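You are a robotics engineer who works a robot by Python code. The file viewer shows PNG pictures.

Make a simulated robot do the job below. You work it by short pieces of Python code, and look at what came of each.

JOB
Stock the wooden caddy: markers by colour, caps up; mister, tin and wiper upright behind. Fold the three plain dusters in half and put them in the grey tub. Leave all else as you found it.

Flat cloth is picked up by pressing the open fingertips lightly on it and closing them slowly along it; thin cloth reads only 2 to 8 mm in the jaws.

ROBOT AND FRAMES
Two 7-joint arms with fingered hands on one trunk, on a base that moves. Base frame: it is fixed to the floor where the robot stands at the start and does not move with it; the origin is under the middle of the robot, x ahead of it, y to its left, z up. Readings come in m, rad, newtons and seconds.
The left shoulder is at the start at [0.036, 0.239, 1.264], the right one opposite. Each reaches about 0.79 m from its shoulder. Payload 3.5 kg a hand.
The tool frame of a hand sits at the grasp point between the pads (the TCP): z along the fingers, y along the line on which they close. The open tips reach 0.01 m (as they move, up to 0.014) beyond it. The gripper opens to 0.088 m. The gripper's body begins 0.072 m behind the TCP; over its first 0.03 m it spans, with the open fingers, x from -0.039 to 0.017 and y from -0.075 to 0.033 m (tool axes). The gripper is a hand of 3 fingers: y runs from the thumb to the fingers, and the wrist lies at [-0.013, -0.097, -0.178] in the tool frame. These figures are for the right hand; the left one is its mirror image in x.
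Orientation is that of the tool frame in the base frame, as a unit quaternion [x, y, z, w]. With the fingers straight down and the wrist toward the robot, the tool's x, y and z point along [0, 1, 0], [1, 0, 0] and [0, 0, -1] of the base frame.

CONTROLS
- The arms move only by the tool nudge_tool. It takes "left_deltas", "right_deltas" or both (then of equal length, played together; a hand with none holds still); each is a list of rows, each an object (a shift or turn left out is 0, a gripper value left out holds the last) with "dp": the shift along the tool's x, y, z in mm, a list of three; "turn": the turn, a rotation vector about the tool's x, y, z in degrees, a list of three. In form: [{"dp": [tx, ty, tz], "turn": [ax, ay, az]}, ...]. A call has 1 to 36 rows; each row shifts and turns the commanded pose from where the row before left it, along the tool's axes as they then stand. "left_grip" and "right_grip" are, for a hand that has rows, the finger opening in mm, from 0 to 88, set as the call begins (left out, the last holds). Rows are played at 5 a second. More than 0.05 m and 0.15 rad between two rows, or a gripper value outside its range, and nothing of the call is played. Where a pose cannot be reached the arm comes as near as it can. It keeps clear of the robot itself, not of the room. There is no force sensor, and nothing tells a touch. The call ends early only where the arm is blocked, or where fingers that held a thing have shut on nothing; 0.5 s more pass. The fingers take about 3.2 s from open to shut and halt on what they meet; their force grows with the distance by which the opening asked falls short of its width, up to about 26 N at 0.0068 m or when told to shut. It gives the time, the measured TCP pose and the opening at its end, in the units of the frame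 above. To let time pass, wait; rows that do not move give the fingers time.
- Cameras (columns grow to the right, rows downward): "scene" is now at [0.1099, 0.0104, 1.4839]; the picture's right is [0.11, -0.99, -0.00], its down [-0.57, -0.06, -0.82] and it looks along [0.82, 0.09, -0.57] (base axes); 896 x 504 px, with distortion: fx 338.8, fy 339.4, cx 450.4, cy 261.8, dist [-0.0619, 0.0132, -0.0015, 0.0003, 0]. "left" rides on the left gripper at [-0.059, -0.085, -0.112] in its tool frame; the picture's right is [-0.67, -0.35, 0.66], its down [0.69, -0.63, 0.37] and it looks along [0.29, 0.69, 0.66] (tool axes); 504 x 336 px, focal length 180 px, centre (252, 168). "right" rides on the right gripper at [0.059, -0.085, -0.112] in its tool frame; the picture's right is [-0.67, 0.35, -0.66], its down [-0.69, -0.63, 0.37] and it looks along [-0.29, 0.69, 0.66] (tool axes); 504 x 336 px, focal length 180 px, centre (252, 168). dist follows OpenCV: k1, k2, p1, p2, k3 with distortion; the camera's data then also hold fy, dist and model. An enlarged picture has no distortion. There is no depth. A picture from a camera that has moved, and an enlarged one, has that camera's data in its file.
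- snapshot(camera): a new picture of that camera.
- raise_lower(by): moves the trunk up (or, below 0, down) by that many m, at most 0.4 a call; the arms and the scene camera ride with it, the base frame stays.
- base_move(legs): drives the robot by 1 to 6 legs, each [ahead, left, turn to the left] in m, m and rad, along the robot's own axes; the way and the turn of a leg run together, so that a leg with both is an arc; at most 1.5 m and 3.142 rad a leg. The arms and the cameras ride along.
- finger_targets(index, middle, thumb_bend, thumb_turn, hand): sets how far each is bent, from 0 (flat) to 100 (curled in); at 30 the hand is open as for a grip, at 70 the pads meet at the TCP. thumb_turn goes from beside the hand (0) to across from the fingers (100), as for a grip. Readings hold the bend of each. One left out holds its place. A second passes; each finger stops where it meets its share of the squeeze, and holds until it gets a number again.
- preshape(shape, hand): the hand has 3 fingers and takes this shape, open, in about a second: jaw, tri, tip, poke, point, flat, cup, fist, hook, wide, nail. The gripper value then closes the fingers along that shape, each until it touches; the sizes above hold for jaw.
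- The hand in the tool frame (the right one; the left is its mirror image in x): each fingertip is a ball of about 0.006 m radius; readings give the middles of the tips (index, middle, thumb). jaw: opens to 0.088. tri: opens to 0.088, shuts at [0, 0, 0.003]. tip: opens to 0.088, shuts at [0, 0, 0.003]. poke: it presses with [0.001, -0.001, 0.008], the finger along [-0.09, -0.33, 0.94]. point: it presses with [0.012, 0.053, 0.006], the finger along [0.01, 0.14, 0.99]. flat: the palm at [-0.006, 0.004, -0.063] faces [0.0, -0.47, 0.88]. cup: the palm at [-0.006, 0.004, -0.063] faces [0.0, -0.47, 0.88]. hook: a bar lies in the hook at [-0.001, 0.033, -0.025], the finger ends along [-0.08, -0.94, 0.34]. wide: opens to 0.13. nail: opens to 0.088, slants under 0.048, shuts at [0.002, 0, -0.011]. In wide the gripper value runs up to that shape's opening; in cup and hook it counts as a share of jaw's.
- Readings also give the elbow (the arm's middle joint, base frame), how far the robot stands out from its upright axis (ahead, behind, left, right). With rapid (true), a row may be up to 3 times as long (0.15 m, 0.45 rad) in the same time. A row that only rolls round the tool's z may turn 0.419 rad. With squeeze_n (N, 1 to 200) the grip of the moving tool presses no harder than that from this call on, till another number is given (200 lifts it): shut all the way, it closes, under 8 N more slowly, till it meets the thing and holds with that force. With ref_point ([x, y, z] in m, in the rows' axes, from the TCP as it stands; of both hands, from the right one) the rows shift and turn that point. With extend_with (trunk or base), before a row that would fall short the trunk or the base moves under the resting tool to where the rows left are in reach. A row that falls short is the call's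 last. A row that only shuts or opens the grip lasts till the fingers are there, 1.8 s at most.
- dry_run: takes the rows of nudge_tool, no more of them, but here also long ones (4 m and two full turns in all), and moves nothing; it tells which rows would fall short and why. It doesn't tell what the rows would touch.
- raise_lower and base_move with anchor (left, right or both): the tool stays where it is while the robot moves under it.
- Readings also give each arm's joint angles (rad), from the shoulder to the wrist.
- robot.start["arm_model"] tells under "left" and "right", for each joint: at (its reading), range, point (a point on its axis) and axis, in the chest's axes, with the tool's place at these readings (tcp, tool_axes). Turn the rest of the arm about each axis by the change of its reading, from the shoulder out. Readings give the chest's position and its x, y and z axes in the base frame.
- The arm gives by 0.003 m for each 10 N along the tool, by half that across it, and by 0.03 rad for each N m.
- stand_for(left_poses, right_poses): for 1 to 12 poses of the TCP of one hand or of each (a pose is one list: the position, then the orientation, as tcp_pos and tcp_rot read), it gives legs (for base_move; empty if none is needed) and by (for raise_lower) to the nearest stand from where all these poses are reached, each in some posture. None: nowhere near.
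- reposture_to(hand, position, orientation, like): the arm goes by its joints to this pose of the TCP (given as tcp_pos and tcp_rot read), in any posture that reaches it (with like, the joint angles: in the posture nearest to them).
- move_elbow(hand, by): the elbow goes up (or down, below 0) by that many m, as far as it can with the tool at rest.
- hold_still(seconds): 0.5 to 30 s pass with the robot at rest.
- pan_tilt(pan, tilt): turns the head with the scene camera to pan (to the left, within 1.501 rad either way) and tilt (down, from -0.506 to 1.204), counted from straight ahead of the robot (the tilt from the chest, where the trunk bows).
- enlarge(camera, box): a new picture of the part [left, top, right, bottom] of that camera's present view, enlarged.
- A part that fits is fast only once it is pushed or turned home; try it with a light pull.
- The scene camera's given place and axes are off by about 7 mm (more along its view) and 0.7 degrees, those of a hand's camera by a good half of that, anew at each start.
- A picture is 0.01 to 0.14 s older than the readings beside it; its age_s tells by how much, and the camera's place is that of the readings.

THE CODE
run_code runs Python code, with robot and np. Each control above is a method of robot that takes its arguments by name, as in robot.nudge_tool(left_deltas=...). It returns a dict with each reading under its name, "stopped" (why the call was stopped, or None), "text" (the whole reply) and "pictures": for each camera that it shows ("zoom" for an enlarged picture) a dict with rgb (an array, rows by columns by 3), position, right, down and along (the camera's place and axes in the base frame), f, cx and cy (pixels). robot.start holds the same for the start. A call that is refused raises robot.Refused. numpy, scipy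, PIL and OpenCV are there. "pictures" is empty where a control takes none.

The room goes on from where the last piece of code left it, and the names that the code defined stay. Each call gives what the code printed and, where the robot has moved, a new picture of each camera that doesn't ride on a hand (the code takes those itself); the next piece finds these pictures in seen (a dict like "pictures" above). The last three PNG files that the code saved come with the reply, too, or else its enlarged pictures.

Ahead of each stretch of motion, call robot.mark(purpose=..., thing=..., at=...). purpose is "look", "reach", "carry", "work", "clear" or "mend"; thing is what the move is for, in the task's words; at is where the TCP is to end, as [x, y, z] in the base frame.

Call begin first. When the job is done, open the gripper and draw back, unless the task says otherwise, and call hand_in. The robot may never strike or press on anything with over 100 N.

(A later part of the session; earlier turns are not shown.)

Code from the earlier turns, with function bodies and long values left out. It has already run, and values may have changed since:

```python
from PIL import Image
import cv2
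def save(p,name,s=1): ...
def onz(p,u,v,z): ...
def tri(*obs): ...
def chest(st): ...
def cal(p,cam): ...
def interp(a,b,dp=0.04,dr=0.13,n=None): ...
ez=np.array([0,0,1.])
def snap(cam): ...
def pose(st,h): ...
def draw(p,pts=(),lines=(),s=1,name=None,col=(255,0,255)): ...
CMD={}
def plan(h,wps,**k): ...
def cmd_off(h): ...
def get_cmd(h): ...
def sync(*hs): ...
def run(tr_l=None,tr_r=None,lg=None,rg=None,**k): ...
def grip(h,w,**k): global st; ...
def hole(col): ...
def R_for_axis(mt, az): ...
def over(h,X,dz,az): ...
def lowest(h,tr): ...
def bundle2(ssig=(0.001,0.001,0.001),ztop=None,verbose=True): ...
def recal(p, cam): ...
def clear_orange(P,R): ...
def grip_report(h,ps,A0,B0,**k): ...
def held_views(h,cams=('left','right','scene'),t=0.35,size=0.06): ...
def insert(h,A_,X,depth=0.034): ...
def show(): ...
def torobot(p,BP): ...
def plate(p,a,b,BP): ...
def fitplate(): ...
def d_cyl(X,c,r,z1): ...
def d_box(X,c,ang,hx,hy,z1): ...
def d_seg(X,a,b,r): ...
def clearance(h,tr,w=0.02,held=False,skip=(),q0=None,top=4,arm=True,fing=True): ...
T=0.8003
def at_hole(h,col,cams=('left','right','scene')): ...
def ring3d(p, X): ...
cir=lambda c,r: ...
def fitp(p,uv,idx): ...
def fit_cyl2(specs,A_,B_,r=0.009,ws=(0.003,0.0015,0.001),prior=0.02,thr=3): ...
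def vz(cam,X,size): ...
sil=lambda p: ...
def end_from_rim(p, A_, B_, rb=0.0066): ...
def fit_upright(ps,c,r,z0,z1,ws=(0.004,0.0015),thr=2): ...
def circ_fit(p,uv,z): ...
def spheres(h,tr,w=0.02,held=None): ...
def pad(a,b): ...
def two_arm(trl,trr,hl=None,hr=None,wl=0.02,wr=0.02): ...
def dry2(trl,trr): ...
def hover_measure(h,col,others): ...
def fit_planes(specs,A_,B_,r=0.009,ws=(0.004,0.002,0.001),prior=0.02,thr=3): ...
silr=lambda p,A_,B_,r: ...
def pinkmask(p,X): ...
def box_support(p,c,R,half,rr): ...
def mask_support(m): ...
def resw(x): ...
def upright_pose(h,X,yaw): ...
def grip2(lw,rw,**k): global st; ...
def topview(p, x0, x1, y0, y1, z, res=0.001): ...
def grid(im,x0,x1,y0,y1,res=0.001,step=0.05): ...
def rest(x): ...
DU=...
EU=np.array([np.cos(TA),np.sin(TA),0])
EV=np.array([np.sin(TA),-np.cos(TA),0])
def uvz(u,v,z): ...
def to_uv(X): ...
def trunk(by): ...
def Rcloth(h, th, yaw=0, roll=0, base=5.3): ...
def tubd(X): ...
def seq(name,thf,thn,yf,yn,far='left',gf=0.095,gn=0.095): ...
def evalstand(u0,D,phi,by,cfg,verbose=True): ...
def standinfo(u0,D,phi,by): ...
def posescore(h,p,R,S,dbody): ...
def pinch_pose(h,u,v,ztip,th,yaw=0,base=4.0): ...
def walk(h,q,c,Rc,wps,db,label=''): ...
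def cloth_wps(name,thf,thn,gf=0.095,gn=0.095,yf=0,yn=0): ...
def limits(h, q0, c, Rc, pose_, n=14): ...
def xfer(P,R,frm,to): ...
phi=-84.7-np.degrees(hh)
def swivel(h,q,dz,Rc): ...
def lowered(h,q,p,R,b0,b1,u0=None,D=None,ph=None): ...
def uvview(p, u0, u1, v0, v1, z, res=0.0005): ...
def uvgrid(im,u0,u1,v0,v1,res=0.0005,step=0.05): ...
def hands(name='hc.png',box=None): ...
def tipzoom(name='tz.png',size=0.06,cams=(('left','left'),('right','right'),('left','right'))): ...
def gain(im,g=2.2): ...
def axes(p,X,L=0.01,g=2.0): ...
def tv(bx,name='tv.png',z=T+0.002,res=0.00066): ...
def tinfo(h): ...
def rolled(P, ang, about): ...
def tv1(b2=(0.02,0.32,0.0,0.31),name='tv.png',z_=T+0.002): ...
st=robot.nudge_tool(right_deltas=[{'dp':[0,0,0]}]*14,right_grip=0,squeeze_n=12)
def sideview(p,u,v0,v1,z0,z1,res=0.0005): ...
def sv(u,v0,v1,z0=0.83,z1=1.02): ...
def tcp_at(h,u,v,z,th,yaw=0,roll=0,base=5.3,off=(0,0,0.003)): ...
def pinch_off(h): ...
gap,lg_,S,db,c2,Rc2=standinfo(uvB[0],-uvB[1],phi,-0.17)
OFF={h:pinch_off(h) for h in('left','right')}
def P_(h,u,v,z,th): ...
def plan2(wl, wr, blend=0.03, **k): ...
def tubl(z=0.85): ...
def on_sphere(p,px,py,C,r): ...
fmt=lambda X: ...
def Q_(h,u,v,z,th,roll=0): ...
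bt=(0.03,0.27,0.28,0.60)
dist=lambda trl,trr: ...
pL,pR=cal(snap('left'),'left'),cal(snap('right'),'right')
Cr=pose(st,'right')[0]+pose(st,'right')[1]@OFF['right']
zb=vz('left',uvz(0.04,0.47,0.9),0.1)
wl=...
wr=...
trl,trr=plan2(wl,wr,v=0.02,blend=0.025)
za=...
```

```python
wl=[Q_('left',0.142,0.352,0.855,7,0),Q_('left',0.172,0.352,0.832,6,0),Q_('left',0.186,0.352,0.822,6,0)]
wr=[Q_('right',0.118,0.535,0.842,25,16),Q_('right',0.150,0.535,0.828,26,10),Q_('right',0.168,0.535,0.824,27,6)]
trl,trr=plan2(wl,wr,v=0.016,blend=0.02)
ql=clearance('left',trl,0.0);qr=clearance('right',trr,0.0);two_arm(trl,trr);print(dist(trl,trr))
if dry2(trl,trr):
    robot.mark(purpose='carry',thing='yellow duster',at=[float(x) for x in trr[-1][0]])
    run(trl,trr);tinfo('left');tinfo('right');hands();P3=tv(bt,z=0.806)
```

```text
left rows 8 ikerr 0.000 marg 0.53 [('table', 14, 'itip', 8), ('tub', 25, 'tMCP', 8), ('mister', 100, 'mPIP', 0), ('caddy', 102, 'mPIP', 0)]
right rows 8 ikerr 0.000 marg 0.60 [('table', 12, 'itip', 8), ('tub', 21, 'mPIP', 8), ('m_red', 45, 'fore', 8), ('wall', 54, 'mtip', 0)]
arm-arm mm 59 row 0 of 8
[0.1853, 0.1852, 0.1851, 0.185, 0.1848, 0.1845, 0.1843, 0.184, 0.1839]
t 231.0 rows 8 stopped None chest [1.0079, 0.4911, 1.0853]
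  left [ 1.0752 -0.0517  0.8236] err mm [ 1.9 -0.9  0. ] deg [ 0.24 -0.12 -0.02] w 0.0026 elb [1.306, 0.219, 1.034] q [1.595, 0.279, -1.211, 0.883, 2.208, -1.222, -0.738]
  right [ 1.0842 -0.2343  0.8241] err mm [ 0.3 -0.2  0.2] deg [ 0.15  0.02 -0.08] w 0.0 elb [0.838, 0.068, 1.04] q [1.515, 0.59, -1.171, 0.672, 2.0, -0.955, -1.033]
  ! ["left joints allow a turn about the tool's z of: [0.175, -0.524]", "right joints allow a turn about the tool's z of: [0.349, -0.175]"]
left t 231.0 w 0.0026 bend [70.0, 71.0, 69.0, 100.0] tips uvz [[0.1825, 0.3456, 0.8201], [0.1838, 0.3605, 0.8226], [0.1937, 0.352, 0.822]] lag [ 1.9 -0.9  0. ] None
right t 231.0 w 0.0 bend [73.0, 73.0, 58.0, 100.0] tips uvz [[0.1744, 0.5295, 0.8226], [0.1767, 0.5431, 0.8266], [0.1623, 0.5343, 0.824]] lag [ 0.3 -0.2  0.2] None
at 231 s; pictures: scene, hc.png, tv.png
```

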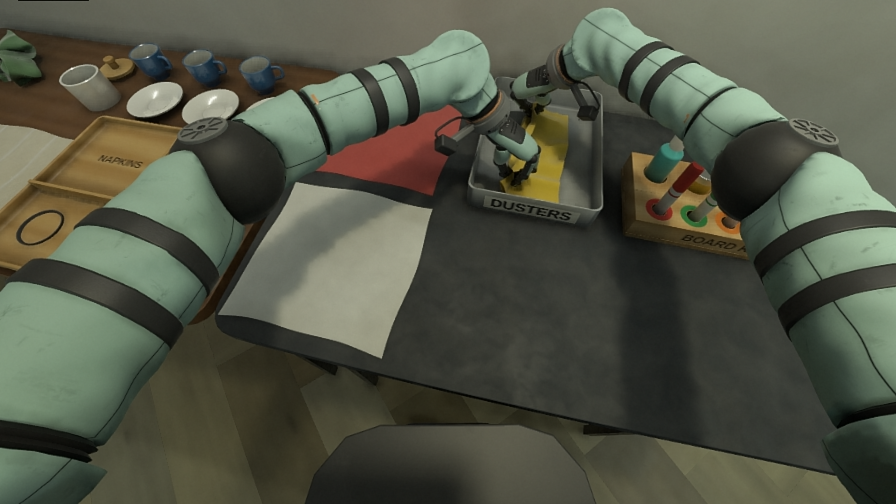

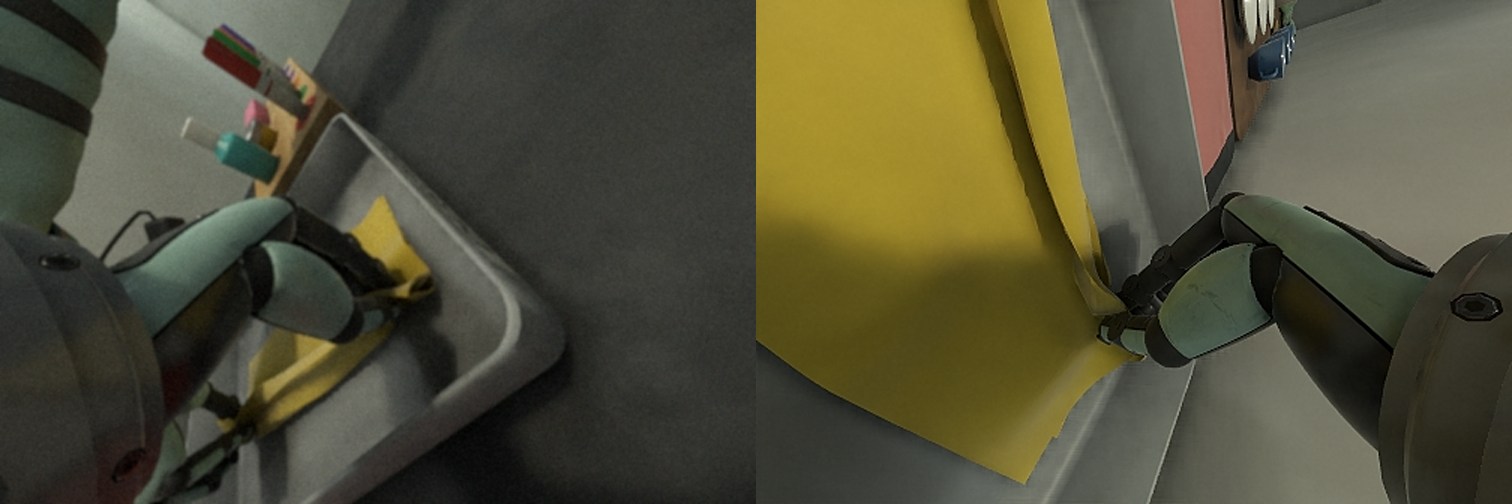

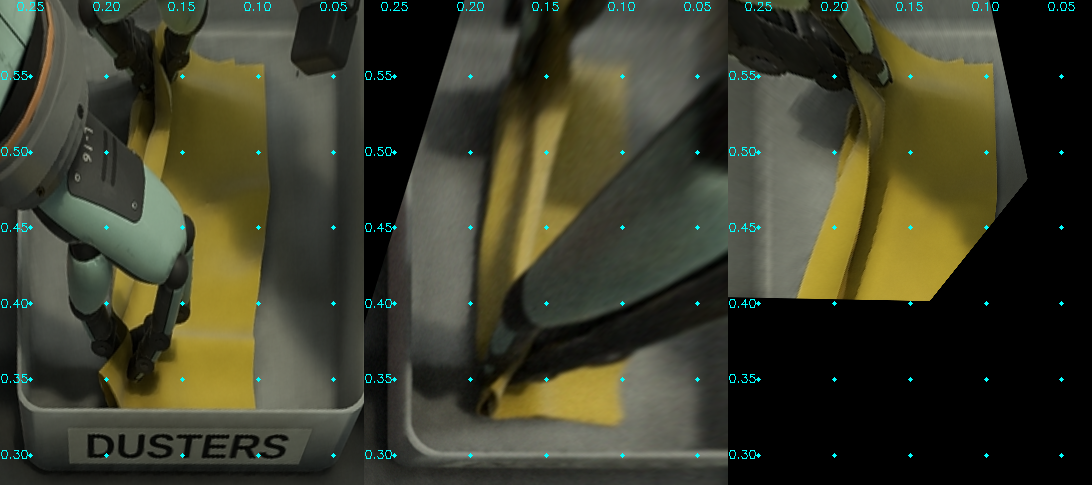

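```python
def shift_tr(h,offs): 
    p,R=CMD[h];return [(p,R)]+[(p+EU*a+EV*b+ez*c_,R) for a,b,c_ in offs]
o=[(0.001,0,-0.002),(0.005,0,-0.002),(0.010,0,0.003),(0.014,0,0.014),(0.016,0,0.030),(0.016,0,0.048),(0.016,0,0.060)]
trl=shift_tr('left',[(a*0.7,b,c_) for a,b,c_ in o]);trr=shift_tr('right',o)
clearance('left',trl,0.036);clearance('right',trr,0.04)
if dry2(trl,trr):
    robot.mark(purpose='clear',thing='yellow duster',at=[float(x) for x in trr[-1][0]])
    run(trl,trr,lg=36,rg=40);hands();P3=tv(bt,z=0.806)
    za=vz('scene',uvz(0.15,0.44,0.82),0.13);save(za,'a.png',1.5)
```

```text
left rows 7 ikerr 0.000 marg 0.59 [('tub', 11, 'tIP', 4), ('table', 12, 'itip', 1), ('caddy', 145, 'mPIP', 0), ('tray', 163, 'elbow', 3)]
right rows 7 ikerr 0.000 marg 0.57 [('tub', 7, 'mPIP', 3), ('table', 8, 'itip', 1), ('m_red', 45, 'fore', 1), ('wall', 54, 'mtip', 3)]
t 233.6 rows 7 stopped None chest [1.0081, 0.4911, 1.0855]
  left [ 1.0852 -0.0513  0.8838] err mm [ 0.8 -1.5  0.2] deg [ 0.32 -0.03 -0.02] w 0.0365 elb [1.323, 0.218, 1.069] q [1.686, 0.361, -1.206, 0.965, 2.288, -1.295, -0.648]
  right [ 1.0996 -0.2324  0.8839] err mm [-0.2  0.2  0. ] deg [ 0.15  0.02 -0.08] w 0.0403 elb [0.842, 0.065, 1.07] q [1.607, 0.613, -1.157, 0.714, 1.997, -1.058, -0.909]
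  ! ["left joints allow a turn about the tool's z of: [0.349, -2.443]", "right joints allow a turn about the tool's z of: [0.349, -0.175]"]
at 234 s; pictures: scene, hc.png, tv.png, a.png
```

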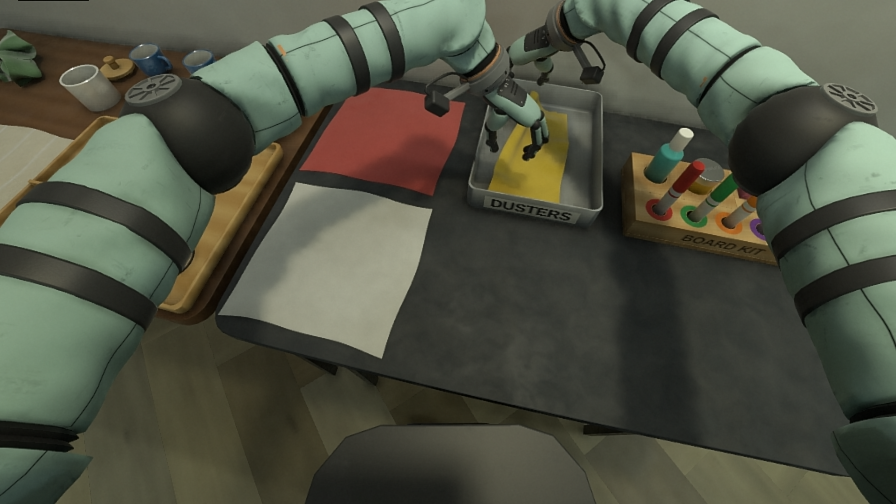

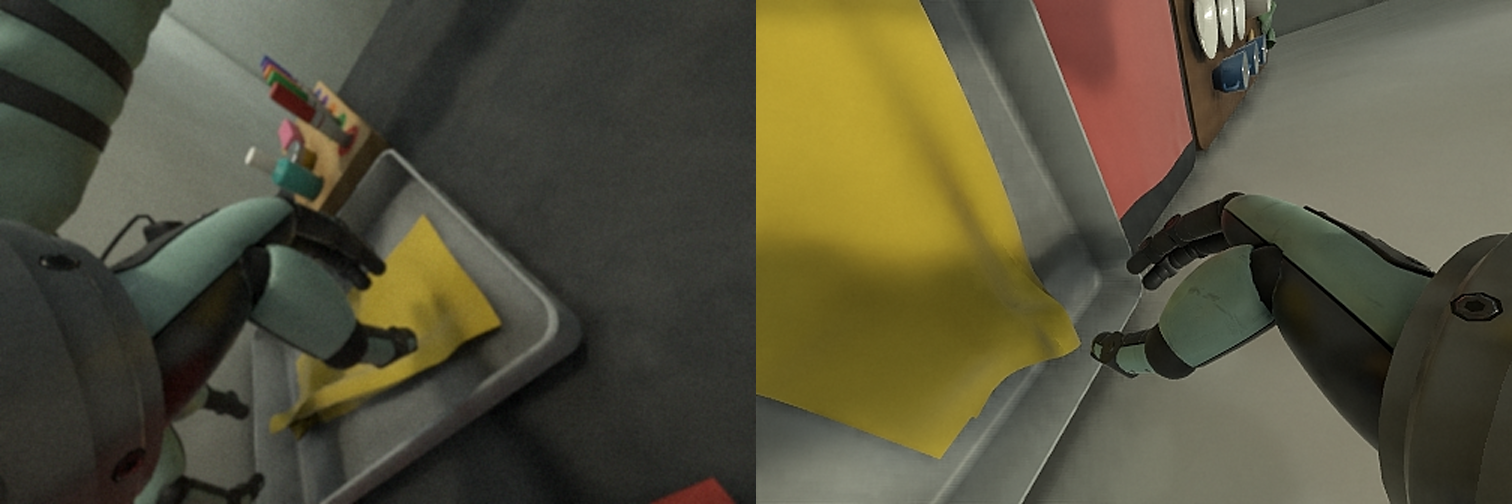

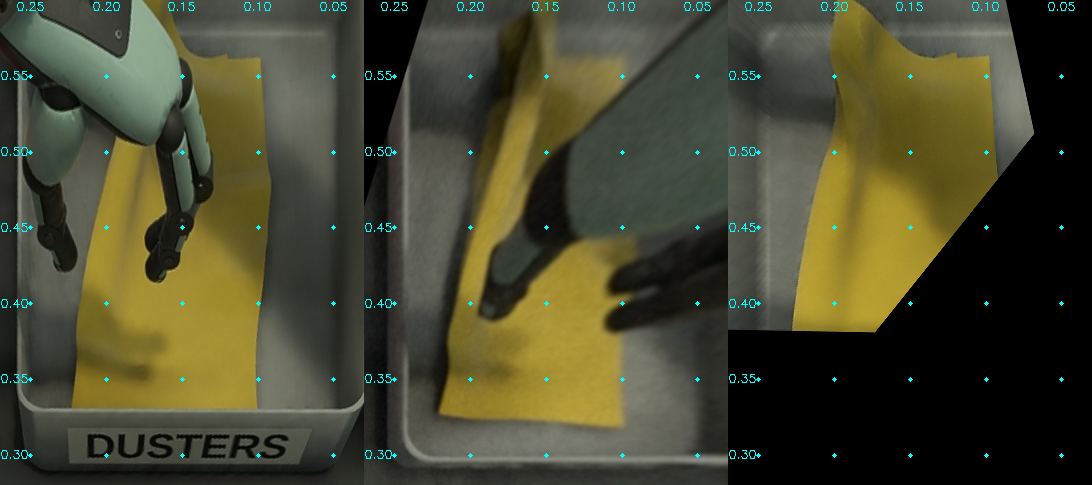

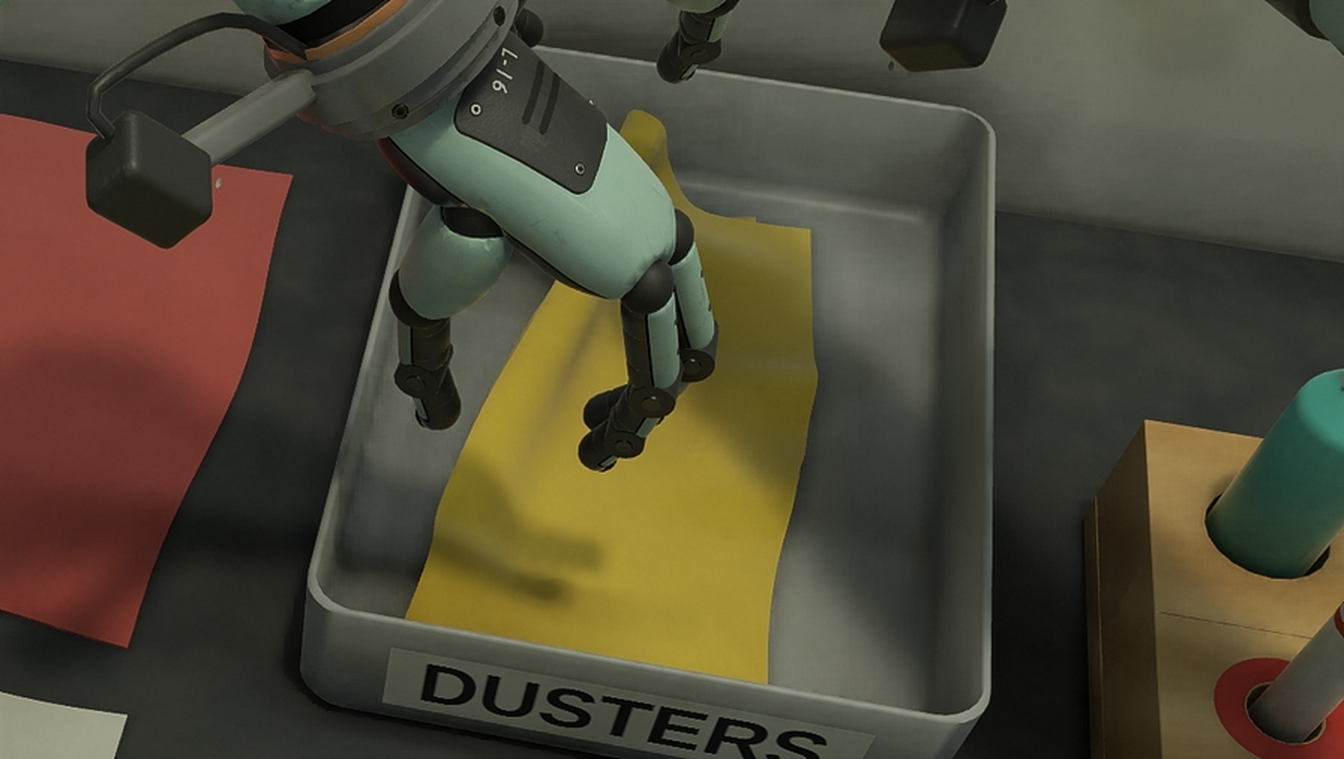

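```python
zb=vz('left',uvz(0.18,0.53,0.82),0.05);Image.fromarray(gain(zb['rgb'],1.7)).resize((1008,672),Image.LANCZOS).save('b.png')
zc=vz('right',uvz(0.17,0.54,0.82),0.06);Image.fromarray(gain(zc['rgb'],1.3)).resize((1008,672),Image.LANCZOS).save('c.png')
tinfo('right')
```

```text
right t 233.6 w 0.0403 bend [52.0, 52.0, 50.0, 100.0] tips uvz [[0.2215, 0.5304, 0.8761], [0.2227, 0.5444, 0.884], [0.1689, 0.5342, 0.8852]] lag [-0.2  0.2  0. ] None
at 234 s; pictures: b.png, c.png
```

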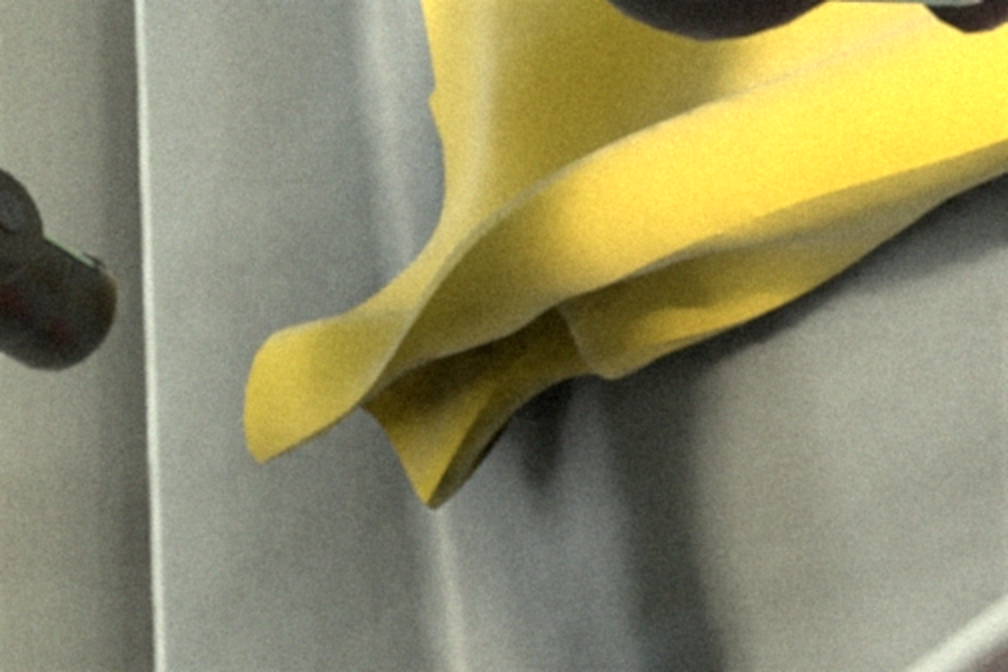

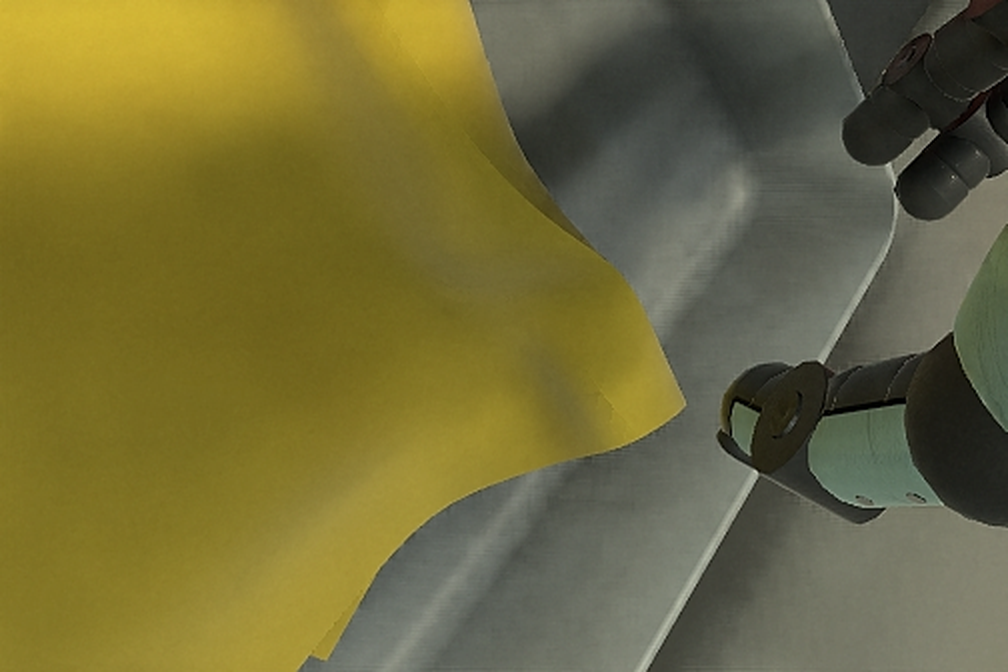

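```python
for a,b in(((686,405),(262,462)),((327,659),(430,98))):
    X,e=tri((zc,a[0]/2,a[1]/2),(zb,b[0]/2,b[1]/2));print(fmt(X),e.round(4))
for px in((432,507),(610,378),(850,268)):
    print(px,[fmt(onz(zb,px[0]/2,px[1]/2,z)) for z in(0.806,0.815)])
print(fmt(onz(za,810/1.5,229/1.5,0.808)),fmt(onz(za,755/1.5,218/1.5,0.805)))
```

```text
[0.179 0.564 0.842] [0.0009 0.0009]
[0.12  0.569 0.802] [0.0007 0.0007]
(432, 507) [array([0.183, 0.578, 0.806]), array([0.188, 0.563, 0.815])]
(610, 378) [array([0.188, 0.526, 0.806]), array([0.193, 0.514, 0.815])]
(850, 268) [array([0.2  , 0.471, 0.806]), array([0.204, 0.461, 0.815])]
[0.099 0.559 0.808] [0.12  0.565 0.805]
at 234 s; pictures: none, as the robot has not moved
```

```python
print({k:to_uv(v).round(3).tolist() for k,v in DU.items()})
OFF={'left':np.array([0.001,0,0.002]),'right':np.array([-0.001,0,0.002])}
WU=0.435
def seq(h):
    if h=='left':
        return [Q_(h,WU-0.015,0.058,0.87,2),Q_(h,WU-0.015,0.058,0.808,2),Q_(h,WU-0.015,0.058,0.93,3),Q_(h,0.30,0.345,0.925,7),Q_(h,0.25,0.345,0.885,8),Q_(h,0.135,0.345,0.83,10),Q_(h,0.125,0.345,0.90,10),Q_(h,WU-0.015,0.338,0.87,4),Q_(h,WU-0.015,0.338,0.808,4),Q_(h,WU-0.015,0.12,0.812,2)]
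    return [Q_(h,WU+0.015,0.245,0.87,2),Q_(h,WU+0.015,0.245,0.808,2),Q_(h,WU+0.015,0.245,0.93,4),Q_(h,0.30,0.535,0.925,28),Q_(h,0.25,0.535,0.885,26),Q_(h,0.135,0.535,0.83,23),Q_(h,0.125,0.535,0.90,23),Q_(h,WU+0.015,0.31,0.87,4),Q_(h,WU+0.015,0.31,0.808,4)]
for u0 in(0.165,0.20,0.23,0.26,0.29):
    gap,lg_,S,db2,c2,Rc2=standinfo(u0,0.236,phi,-0.17);print('u0',u0,'gap %.3f leg %.3f'%(gap,lg_))
    for h in('left','right'):
        q=np.array(st[h+'_joint angles']);walk(h,q,c2,Rc2,seq(h),db2)
```

```text
{'yellow': [[0.036, 0.272], [0.286, 0.277], [0.293, 0.026], [0.043, 0.021]], 'white': [[0.307, 0.273], [0.556, 0.278], [0.563, 0.027], [0.313, 0.022]], 'red': [[0.306, 0.553], [0.556, 0.559], [0.563, 0.307], [0.313, 0.302]]}
u0 0.165 gap 0.025 leg 0.128
 l 0.16/1.1/b120/tub25 | 0.17/2.3/b120/table35 | 0.14/2.3/b120/table60 | 0.20/1.1/b120/tub73 | 0.50/1.1/b155/tub30 | 0.59/0.9/b131/tub18 | 0.61/0.9/b145/tub34 | 0.35/1.0/b143/tub27 | 0.38/0.9/b145/table35 | 0.44/1.1/b150/table36
 r 0.69/0.8/b153/tub23 | 0.63/1.1/b134/table35 | 0.66/1.2/b147/table60 | ERR0.012 0.68/0.3/b149/wall54 | ERR0.006 0.68/0.2/b154/tub27 | 0.70/0.5/b151/tub16 | 0.67/0.7/b141/tub35 | 0.60/0.8/b141/tub29 | 0.53/0.7/b127/table35
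u0 0.2 gap 0.025 leg 0.122
 l 0.12/1.1/b104/tub26 | 0.13/2.3/b109/table35 | 0.10/2.4/b94/table60 | 0.16/1.1/b107/tub73 | 0.53/1.1/b158/tub30 | 0.47/0.8/b133/tub18 | 0.49/0.8/b141/tub34 | 0.40/0.9/b147/tub27 | 0.42/1.0/b149/table35 | 0.40/1.2/b142/table36
 r 0.82/0.8/b152/tub25 | 0.76/1.3/b160/table35 | 0.79/1.3/b149/table60 | 0.81/0.4/b150/wall54 | 0.82/0.5/b159/tub27 | 0.70/0.7/b143/tub16 | 0.67/0.7/b144/tub35 | 0.70/0.9/b140/tub29 | 0.69/1.0/b145/table35
u0 0.23 gap 0.025 leg 0.108
 l 0.09/1.1/b102/tub27 | 0.11/2.4/b102/table35 | 0.07/2.4/b88/table60 | 0.15/1.1/b106/tub73 | 0.55/1.0/b158/tub30 | 0.35/0.6/b130/tub18 | 0.36/0.6/b125/tub34 | 0.43/0.7/b138/tub27 | 0.46/1.0/b152/table35 | 0.38/1.2/b139/table36
 r 0.89/0.8/b149/tub29 | 0.87/1.4/b160/table35 | 0.89/1.5/b148/table60 | 0.84/0.6/b147/wall54 | 0.80/0.7/b153/tub27 | 0.67/0.7/b141/tub16 | 0.63/0.8/b161/tub35 | 0.66/0.9/b141/tub29 | 0.80/1.1/b162/table35
u0 0.26 gap 0.025 leg 0.095
 l 0.08/1.2/b96/tub41 | 0.10/2.4/b96/table35 | 0.06/2.4/b81/table60 | 0.14/1.0/b100/tub73 | 0.57/1.0/b157/tub30 | ERR0.003 0.12/0.2/b90/tub18 | 0.13/0.2/b82/tub34 | 0.34/0.6/b119/tub27 | 0.49/1.0/b156/table35 | 0.38/1.2/b136/table36
 r 0.89/0.8/b146/tub42 | 0.94/1.5/b156/table35 | 0.89/1.6/b143/table60 | 0.83/0.7/b139/wall54 | 0.78/0.8/b146/tub27 | 0.62/0.7/b143/tub16 | 0.59/0.8/b175/tub35 | 0.62/0.9/b139/tub29 | 0.90/1.3/b160/table35
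u0 0.29 gap 0.025 leg 0.085
 l 0.09/1.1/b89/tub61 | 0.10/2.4/b79/table35 | 0.06/2.4/b75/table60 | 0.15/1.0/b93/tub73 | 0.59/0.9/b151/tub30 | ERR0.020 0.11/0.2/b88/tub18 | ERR0.018 0.11/0.3/b79/tub34 | ERR0.005 0.13/0.2/b80/tub27 | 0.57/1.0/b160/table35 | 0.38/1.2/b111/table36
 r 0.83/0.9/b142/tub61 | 0.84/1.6/b150/table35 | 0.79/1.7/b136/table60 | 0.80/0.8/b132/wall54 | 0.75/0.8/b140/tub27 | 0.57/0.7/b154/tub16 | 0.54/0.7/b186/tub35 | 0.57/0.9/b139/tub29 | 1.00/1.4/b155/table35
at 234 s; pictures: none, as the robot has not moved
```

```python
c,Rc=chest(st)
for th in(31,34,37):
    walk('right',np.array(st['right_joint angles']),c,Rc,[Q_('right',0.305,0.535,0.94,th),Q_('right',0.305,0.535,0.895,th),Q_('right',0.25,0.535,0.885,th-3),Q_('right',0.19,0.535,0.865,26),Q_('right',0.135,0.535,0.83,24)],db,str(th))
tr=interp(CMD['right'],Q_('right',0.135,0.535,0.828,24),0.025,0.1);clearance('right',[CMD['right']]+list(tr),0.0,top=6)
tr=interp(CMD['right'],Q_('right',0.11,0.535,0.85,24),0.025,0.1);clearance('right',[CMD['right']]+list(tr),0.036,top=6)
```

```text
31 r ERR0.003 0.65/0.2/b152/tub38 | ERR0.004 0.63/0.2/b154/tub49 | 0.70/0.3/b161/tub27 | 0.78/0.6/b158/tub18 | 0.71/0.7/b151/m_red27
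34 r 0.76/0.5/b159/tub38 | 0.72/0.4/b157/tub49 | 0.80/0.5/b163/tub27 | 0.81/0.7/b158/tub18 | 0.74/0.7/b151/m_red26
37 r 0.82/0.6/b159/tub38 | 0.78/0.6/b163/tub49 | 0.85/0.7/b162/tub27 | 0.81/0.7/b158/tub18 | 0.74/0.7/b151/m_red26
right rows 4 ikerr 0.000 marg 0.65 [('table', 18, 'itip', 4), ('m_red', 25, 'fore', 4), ('mister', 34, 'fore', 4), ('tub', 35, 'mtip', 3), ('m_green', 44, 'fore', 4), ('wall', 54, 'mtip', 0)]
right rows 4 ikerr 0.000 marg 0.65 [('tub', 22, 'tIP', 4), ('mister', 33, 'cam', 4), ('m_red', 40, 'fore', 4), ('table', 40, 'itip', 4), ('m_green', 46, 'fore', 4), ('wall', 54, 'mtip', 0)]
at 234 s; pictures: none, as the robot has not moved
```

```python
def outline(name,b2,mask,res=0.0005,cam='scene',size=0.2,zz=T+0.002):
    z=vz(cam,uvz((b2[0]+b2[1])/2,(b2[2]+b2[3])/2,T),size);im=uvview(z,*b2,zz,res);m=mask(im.astype(float)).astype(np.uint8)
    m=cv2.morphologyEx(m,cv2.MORPH_OPEN,np.ones((5,5),np.uint8));n,lab,s,_=cv2.connectedComponentsWithStats(m);m=lab==(1+s[1:,4].argmax())
    us=b2[1]-np.arange(m.shape[1])*res;vs=b2[3]-np.arange(m.shape[0])*res
    for v in np.arange(np.ceil(b2[2]/.02)*.02,b2[3],0.02):
        r=m[np.abs(vs-v).argmin()]
        if r.sum()>100: a,b=us[r].max(),us[r].min();print(' v %.2f  u %.4f..%.4f mid %.4f w %.3f'%(v,b,a,(a+b)/2,a-b))
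    for u in(0.33,0.40,0.435,0.47,0.54):
        r=m[:,np.abs(us-u).argmin()]
        if r.any(): print(' u %.3f v %.4f..%.4f'%(u,vs[r].min(),vs[r].max()))
    o=im.copy();cv2.drawContours(o,cv2.findContours(m.astype(np.uint8),cv2.RETR_EXTERNAL,cv2.CHAIN_APPROX_NONE)[0],-1,(255,0,255),1)
    Image.fromarray(uvgrid(o,*b2,res,0.05)).save(name+'.png')
WM=lambda im:(im.sum(-1)>230)&(np.abs(im[...,0]-im[...,1])<14)
RM=lambda im:(im[...,0]>1.6*im[...,1])&(im[...,0]>70)&(im[...,1]<1.25*im[...,2])
bw=(0.28,0.59,0.0,0.30);br=(0.28,0.59,0.28,0.59)
outline('white',bw,WM);outline('red',br,RM)
```

```text
v 0.04  u 0.3135..0.5600 mid 0.4367 w 0.246
 v 0.06  u 0.3135..0.5590 mid 0.4362 w 0.245
 v 0.08  u 0.3120..0.5580 mid 0.4350 w 0.246
 v 0.10  u 0.3095..0.5580 mid 0.4337 w 0.248
 v 0.12  u 0.3065..0.5575 mid 0.4320 w 0.251
 v 0.14  u 0.3040..0.5570 mid 0.4305 w 0.253
 v 0.16  u 0.3025..0.5555 mid 0.4290 w 0.253
 v 0.18  u 0.3025..0.5535 mid 0.4280 w 0.251
 v 0.20  u 0.3035..0.5515 mid 0.4275 w 0.248
 v 0.22  u 0.3050..0.5510 mid 0.4280 w 0.246
 v 0.24  u 0.3060..0.5510 mid 0.4285 w 0.245
 v 0.26  u 0.3065..0.5530 mid 0.4297 w 0.246
 v 0.28  u 0.3960..0.4840 mid 0.4400 w 0.088
 u 0.330 v 0.0240..0.2730
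 u 0.400 v 0.0305..0.2800
 u 0.435 v 0.0300..0.2830
 u 0.470 v 0.0320..0.2810
 u 0.540 v 0.0305..0.2785
 v 0.32  u 0.3130..0.5600 mid 0.4365 w 0.247
 v 0.34  u 0.3135..0.5580 mid 0.4357 w 0.244
 v 0.36  u 0.3120..0.5575 mid 0.4347 w 0.246
 v 0.38  u 0.3090..0.5575 mid 0.4332 w 0.249
 v 0.40  u 0.3060..0.5570 mid 0.4315 w 0.251
 v 0.42  u 0.3035..0.5560 mid 0.4297 w 0.253
 v 0.44  u 0.3020..0.5545 mid 0.4282 w 0.253
 v 0.46  u 0.3020..0.5525 mid 0.4272 w 0.251
 v 0.48  u 0.3030..0.5505 mid 0.4267 w 0.248
 v 0.50  u 0.3040..0.5495 mid 0.4267 w 0.246
 v 0.52  u 0.3055..0.5420 mid 0.4237 w 0.236
 v 0.54  u 0.3060..0.5180 mid 0.4120 w 0.212
 v 0.56  u 0.4005..0.4960 mid 0.4482 w 0.096
 u 0.330 v 0.3035..0.5515
 u 0.400 v 0.3095..0.5590
 u 0.435 v 0.3095..0.5620
 u 0.470 v 0.3110..0.5600
 u 0.540 v 0.3095..0.5205
at 234 s; pictures: white.png, red.png
```

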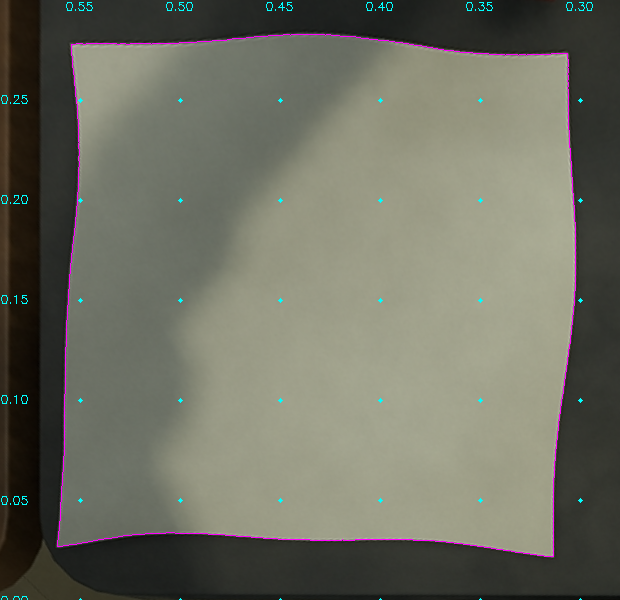

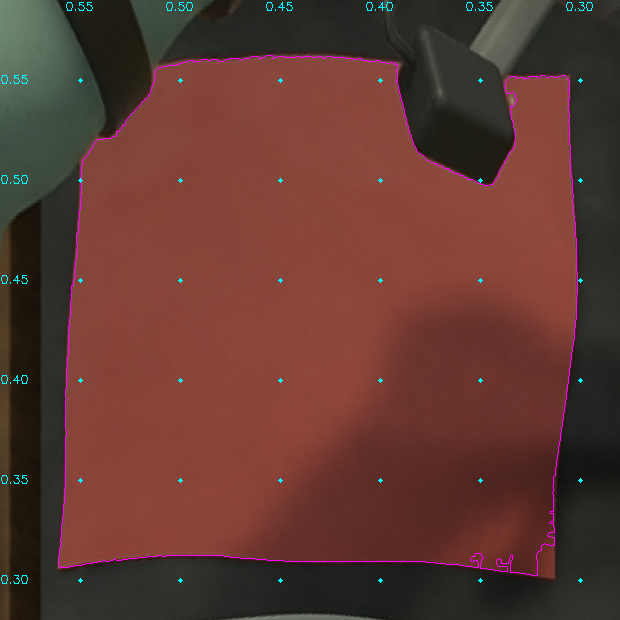

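```python
GL=pinch_pose('left',0.4215,0.065,0.8055,2,base=3.2);GR=pinch_pose('right',0.4455,0.248,0.8057,2,base=3.2)
trl=plan('left',[(CMD['left'][0]+[0,0,0.012]+EU*0.02-EV*0.02,CMD['left'][1]),Q_('left',0.36,0.16,0.885,3),(GL[0]+[0,0,0.03],GL[1])],v=0.035)
trr=plan('right',[Q_('right',0.156,0.545,0.868,26,0),Q_('right',0.155,0.546,0.836,26,0),Q_('right',0.176,0.546,0.825,27,0),Q_('right',0.192,0.546,0.8205,27,0)],v=0.012,v0=0.008,v1=0.005,blend=0.015)
print(len(trl),len(trr));trl,trr=pad(trl,trr)
clearance('left',trl,0.088);clearance('right',trr,0.004);two_arm(trl,trr,wl=0.088)
if dry2(trl,trr):
    robot.mark(purpose='work',thing='yellow duster',at=[float(x) for x in trr[-1][0]])
    run(trl,trr,lg=88,rg=4);tinfo('right')
    za=vz('scene',uvz(0.16,0.48,0.82),0.1);save(za,'a.png',1.5);hands()
```

```text
15 11
left rows 14 ikerr 0.000 marg 0.23 [('tub', 25, 'ttip', 0), ('table', 28, 'ttip', 14), ('tray', 101, 'cam', 14), ('caddy', 153, 'itip', 0)]
right rows 14 ikerr 0.000 marg 0.39 [('table', 11, 'itip', 10), ('tub', 13, 'mPIP', 10), ('m_red', 34, 'fore', 7), ('wall', 43, 'mtip', 7)]
arm-arm mm 64 row 0 of 14
t 237.6 rows 14 stopped None chest [1.0093, 0.4925, 1.0853]
  left [1.2818 0.2541 0.8376] err mm [ 1.  -0.9 -0.5] deg [-0.14 -0.23  0.1 ] w 0.0832 elb [1.55, 0.476, 1.095] q [1.147, 1.506, -1.164, 2.288, 2.241, -0.986, -0.777]
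  right [ 1.097  -0.2437  0.8219] err mm [ 0.6 -0.3  0.1] deg [ 0.07 -0.09  0.22] w 0.0035 elb [0.863, 0.074, 1.029] q [1.497, 0.49, -1.0, 0.464, 2.065, -0.974, -1.237]
  ! ["left joints allow a turn about the tool's z of: [3.316, -0.698]", "right joints allow a turn about the tool's z of: [0.349, 0.0]"]
right t 237.6 w 0.0035 bend [68.0, 69.0, 68.0, 100.0] tips uvz [[0.2003, 0.5426, 0.8164], [0.2006, 0.5535, 0.8234], [0.1847, 0.5453, 0.8193]] lag [ 0.6 -0.3  0.1] None
at 238 s; pictures: scene, a.png, hc.png
```

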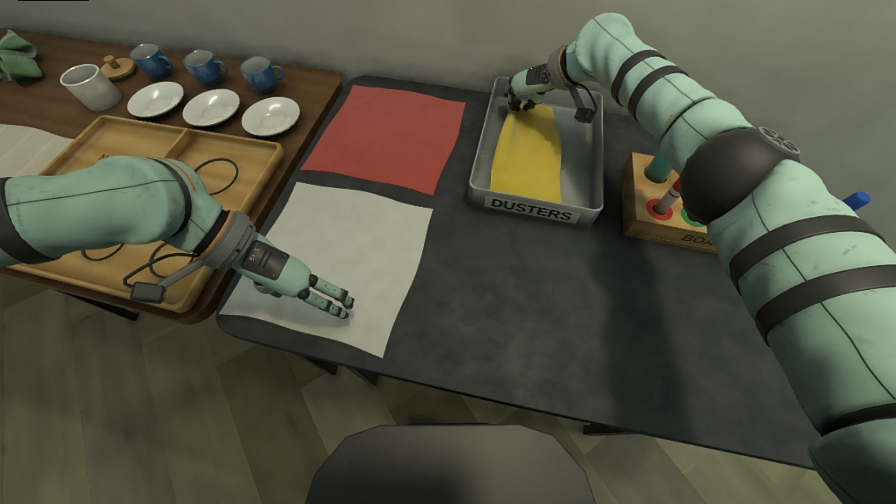

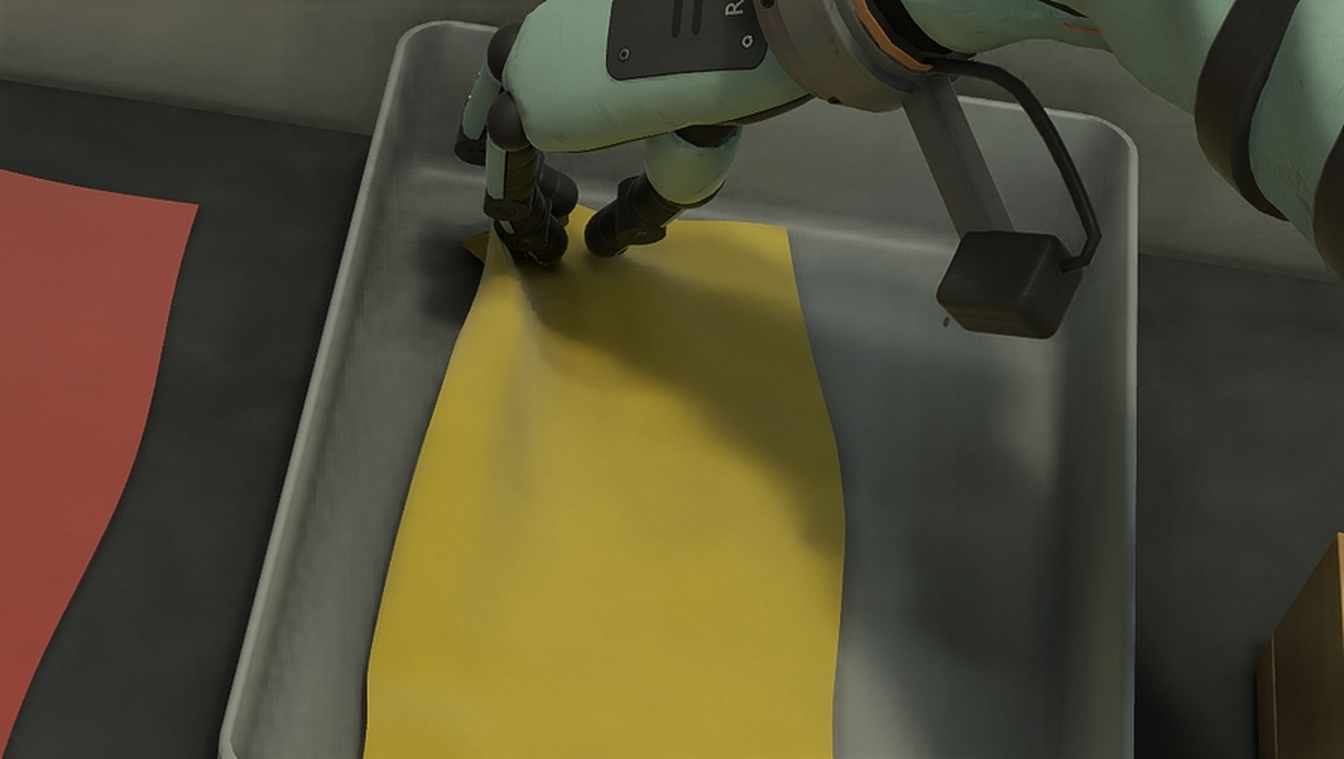

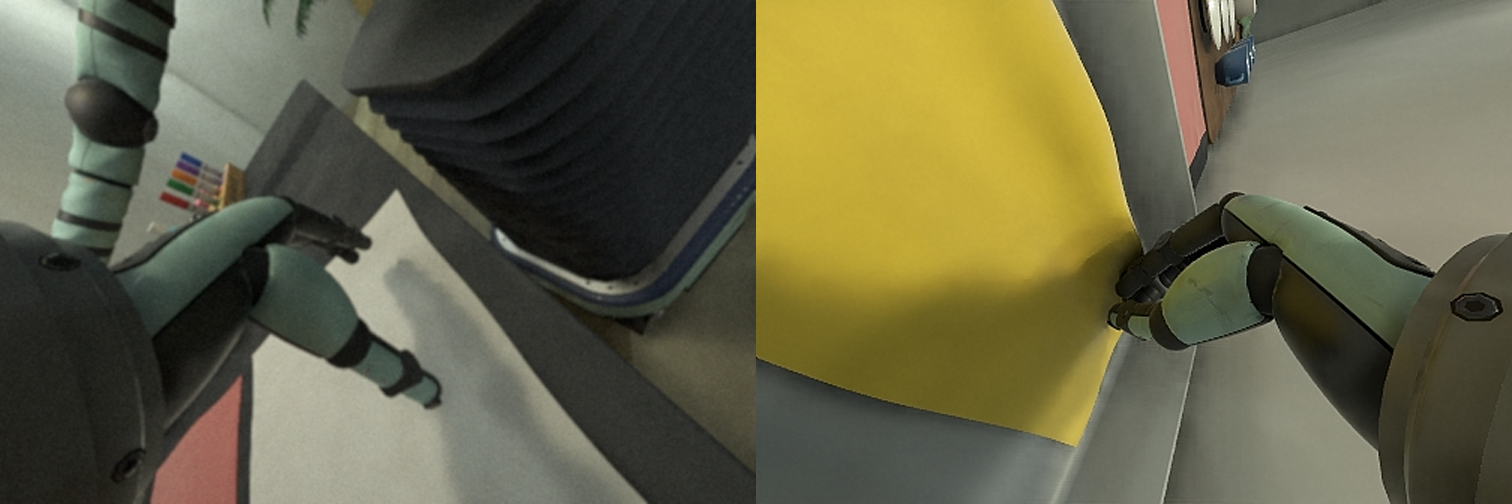

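```python
trr=plan('right',[Q_('right',0.186,0.54,0.895,26,0),Q_('right',0.33,0.37,0.895,14,0),(GR[0]+[0,0,0.03],GR[1])],v=0.04,v0=0.015,blend=0.04)
trl=plan('left',[GL],v1=0.003,v0=0.008)
trl,trr=pad(trl,trr)
clearance('left',trl,0.088);clearance('right',trr[:4],0.04);clearance('right',trr[3:],0.088);two_arm(trl,trr,wl=0.088,wr=0.088)
if dry2(trl,trr):
    robot.mark(purpose='reach',thing='white duster',at=[float(x) for x in GL[0]])
    run(trl,trr,lg=88,rg=88);tinfo('left')
    za=vz('scene',uvz(0.15,0.44,0.82),0.13);save(za,'a.png',1.5)
```

```text
left rows 15 ikerr 0.000 marg 0.24 [('table', -2, 'ttip', 3), ('tray', 78, 'cam', 3), ('tub', 242, 'mDIP', 1), ('caddy', 431, 'mDIP', 1)]
right rows 3 ikerr 0.000 marg 0.37 [('tub', 8, 'mPIP', 0), ('table', 11, 'itip', 0), ('wall', 43, 'mtip', 0), ('m_red', 49, 'fore', 0)]
right rows 12 ikerr 0.000 marg 0.69 [('table', 28, 'ttip', 12), ('tub', 32, 'itip', 0), ('wall', 64, 'mtip', 0), ('m_red', 77, 'fore', 0)]
arm-arm mm 103 row 15 of 15
t 241.9 rows 15 stopped None chest [1.0097, 0.493, 1.085]
  left [1.2818 0.2539 0.8086] err mm [ 1.  -1.1  0.5] deg [ 0.02 -0.23  0.1 ] w 0.0854 elb [1.55, 0.47, 1.078] q [1.093, 1.459, -1.19, 2.253, 2.164, -0.949, -0.805]
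  right [1.3213 0.0744 0.838 ] err mm [-0.1 -0.6 -0.3] deg [-0.15  0.09  0.15] w 0.0806 elb [0.936, 0.093, 1.067] q [1.717, 0.304, -1.433, 1.213, 1.773, -0.841, 0.155]
  ! ["left joints allow a turn about the tool's z of: [3.491, -0.524]", "right joints allow a turn about the tool's z of: [1.571, -0.698]"]
left t 241.9 w 0.0854 bend [30.0, 30.0, 6.0, 99.0] tips uvz [[0.3735, 0.0596, 0.8072], [0.3719, 0.0731, 0.8064], [0.473, 0.0673, 0.806]] lag [ 1.  -1.1  0.5] None
at 242 s; pictures: scene, a.png
```

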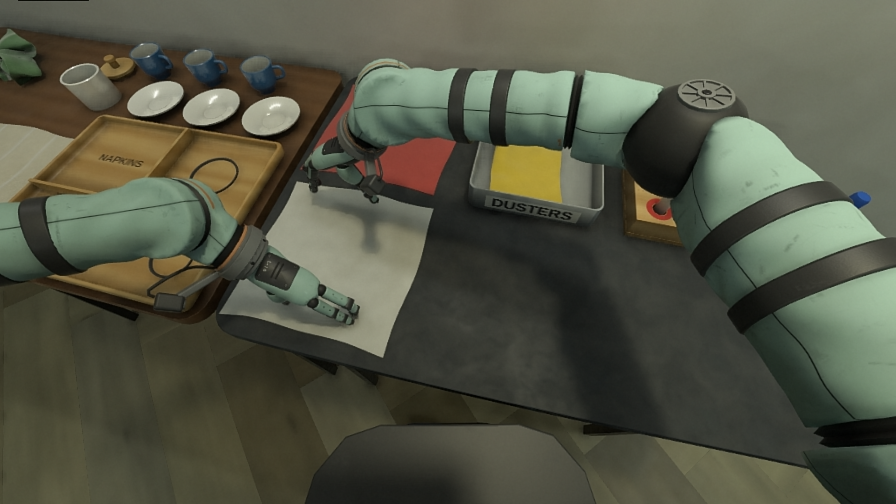

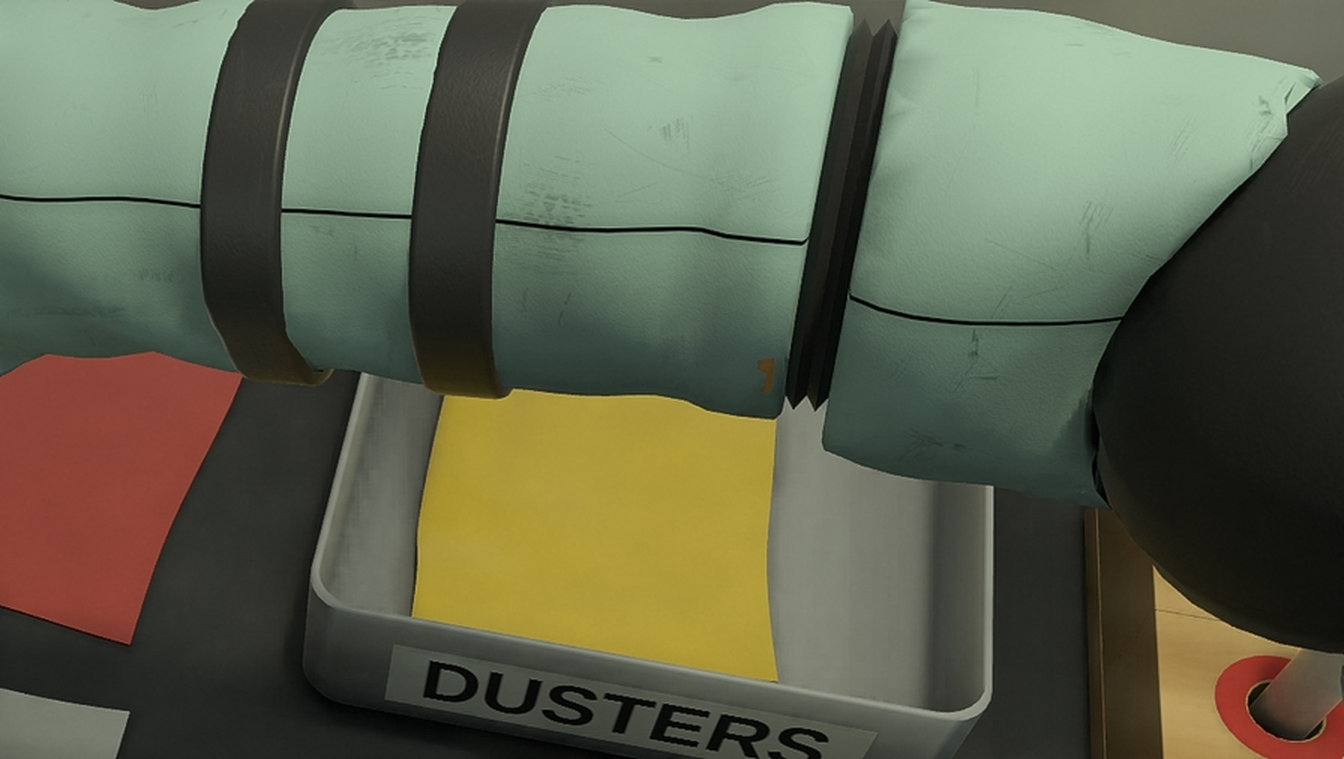

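```python
print(st['left_fingertips'],st['right_fingertips'],st['right_bend'])
tipzoom(size=0.07,cams=(('left','left'),('scene','left')))
```

```text
[[-0.0049, 0.0492, 0.0023], [0.0086, 0.0503, 0.0036], [-0.0006, -0.0506, 0.0015]] [[0.0056, 0.0494, 0.0017], [-0.0097, 0.0502, 0.0031], [-0.0002, -0.0499, -0.0001]] [31.0, 30.0, 35.0, 97.0]
at 244 s; pictures: tz.png
```

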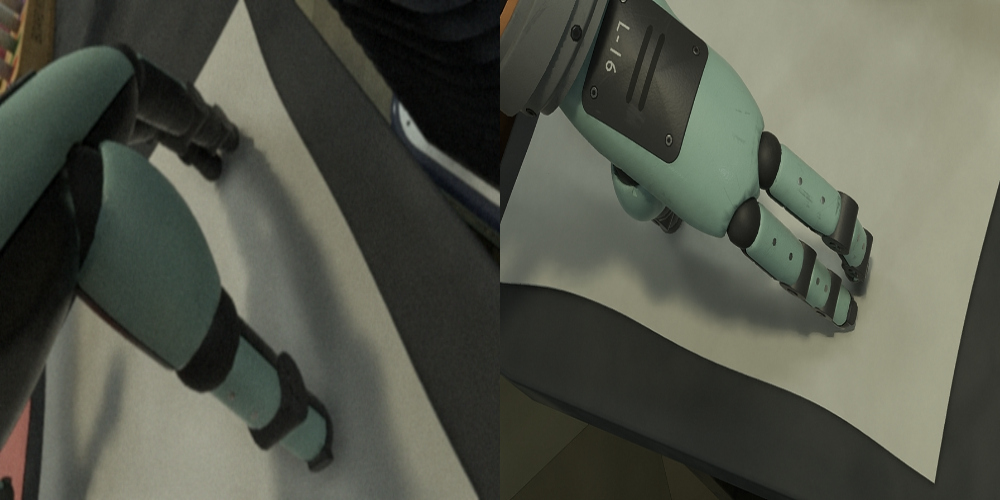

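```python
robot.mark(purpose='work',thing='white duster',at=[float(x) for x in GL[0]])
run(shift_tr('left',[(0,0,-0.0005)]*3),None,lg=55,squeeze_n=6);tinfo('left')
def tvw(b2,name='tv.png',size=0.2,z_=T+0.002,res=0.00035):
    z=vz('scene',uvz((b2[0]+b2[1])/2,(b2[2]+b2[3])/2,T),size)
    Image.fromarray(uvgrid(uvview(z,*b2,z_,res),*b2,res,0.02)).save(name);return z
tvw(bw);tipzoom(size=0.06,cams=(('left','left'),('scene','left')))
```

```text
t 245.6 rows 3 stopped None chest [1.0098, 0.4935, 1.0851]
  left [1.2827 0.2538 0.8099] err mm [ 1.9 -1.2  2.3] deg [-0.05 -0.47  0.11] w 0.0659 elb [1.55, 0.47, 1.079] q [1.098, 1.461, -1.19, 2.253, 2.162, -0.953, -0.798]
  ! ["left joints allow a turn about the tool's z of: [1.745, -0.524]"]
left t 245.6 w 0.0659 bend [43.0, 40.0, 39.0, 99.0] tips uvz [[0.3876, 0.0602, 0.8061], [0.3843, 0.0744, 0.8071], [0.4651, 0.0687, 0.8075]] lag [ 1.9 -1.2  2.3] None
at 247 s; pictures: scene, tv.png, tz.png
```

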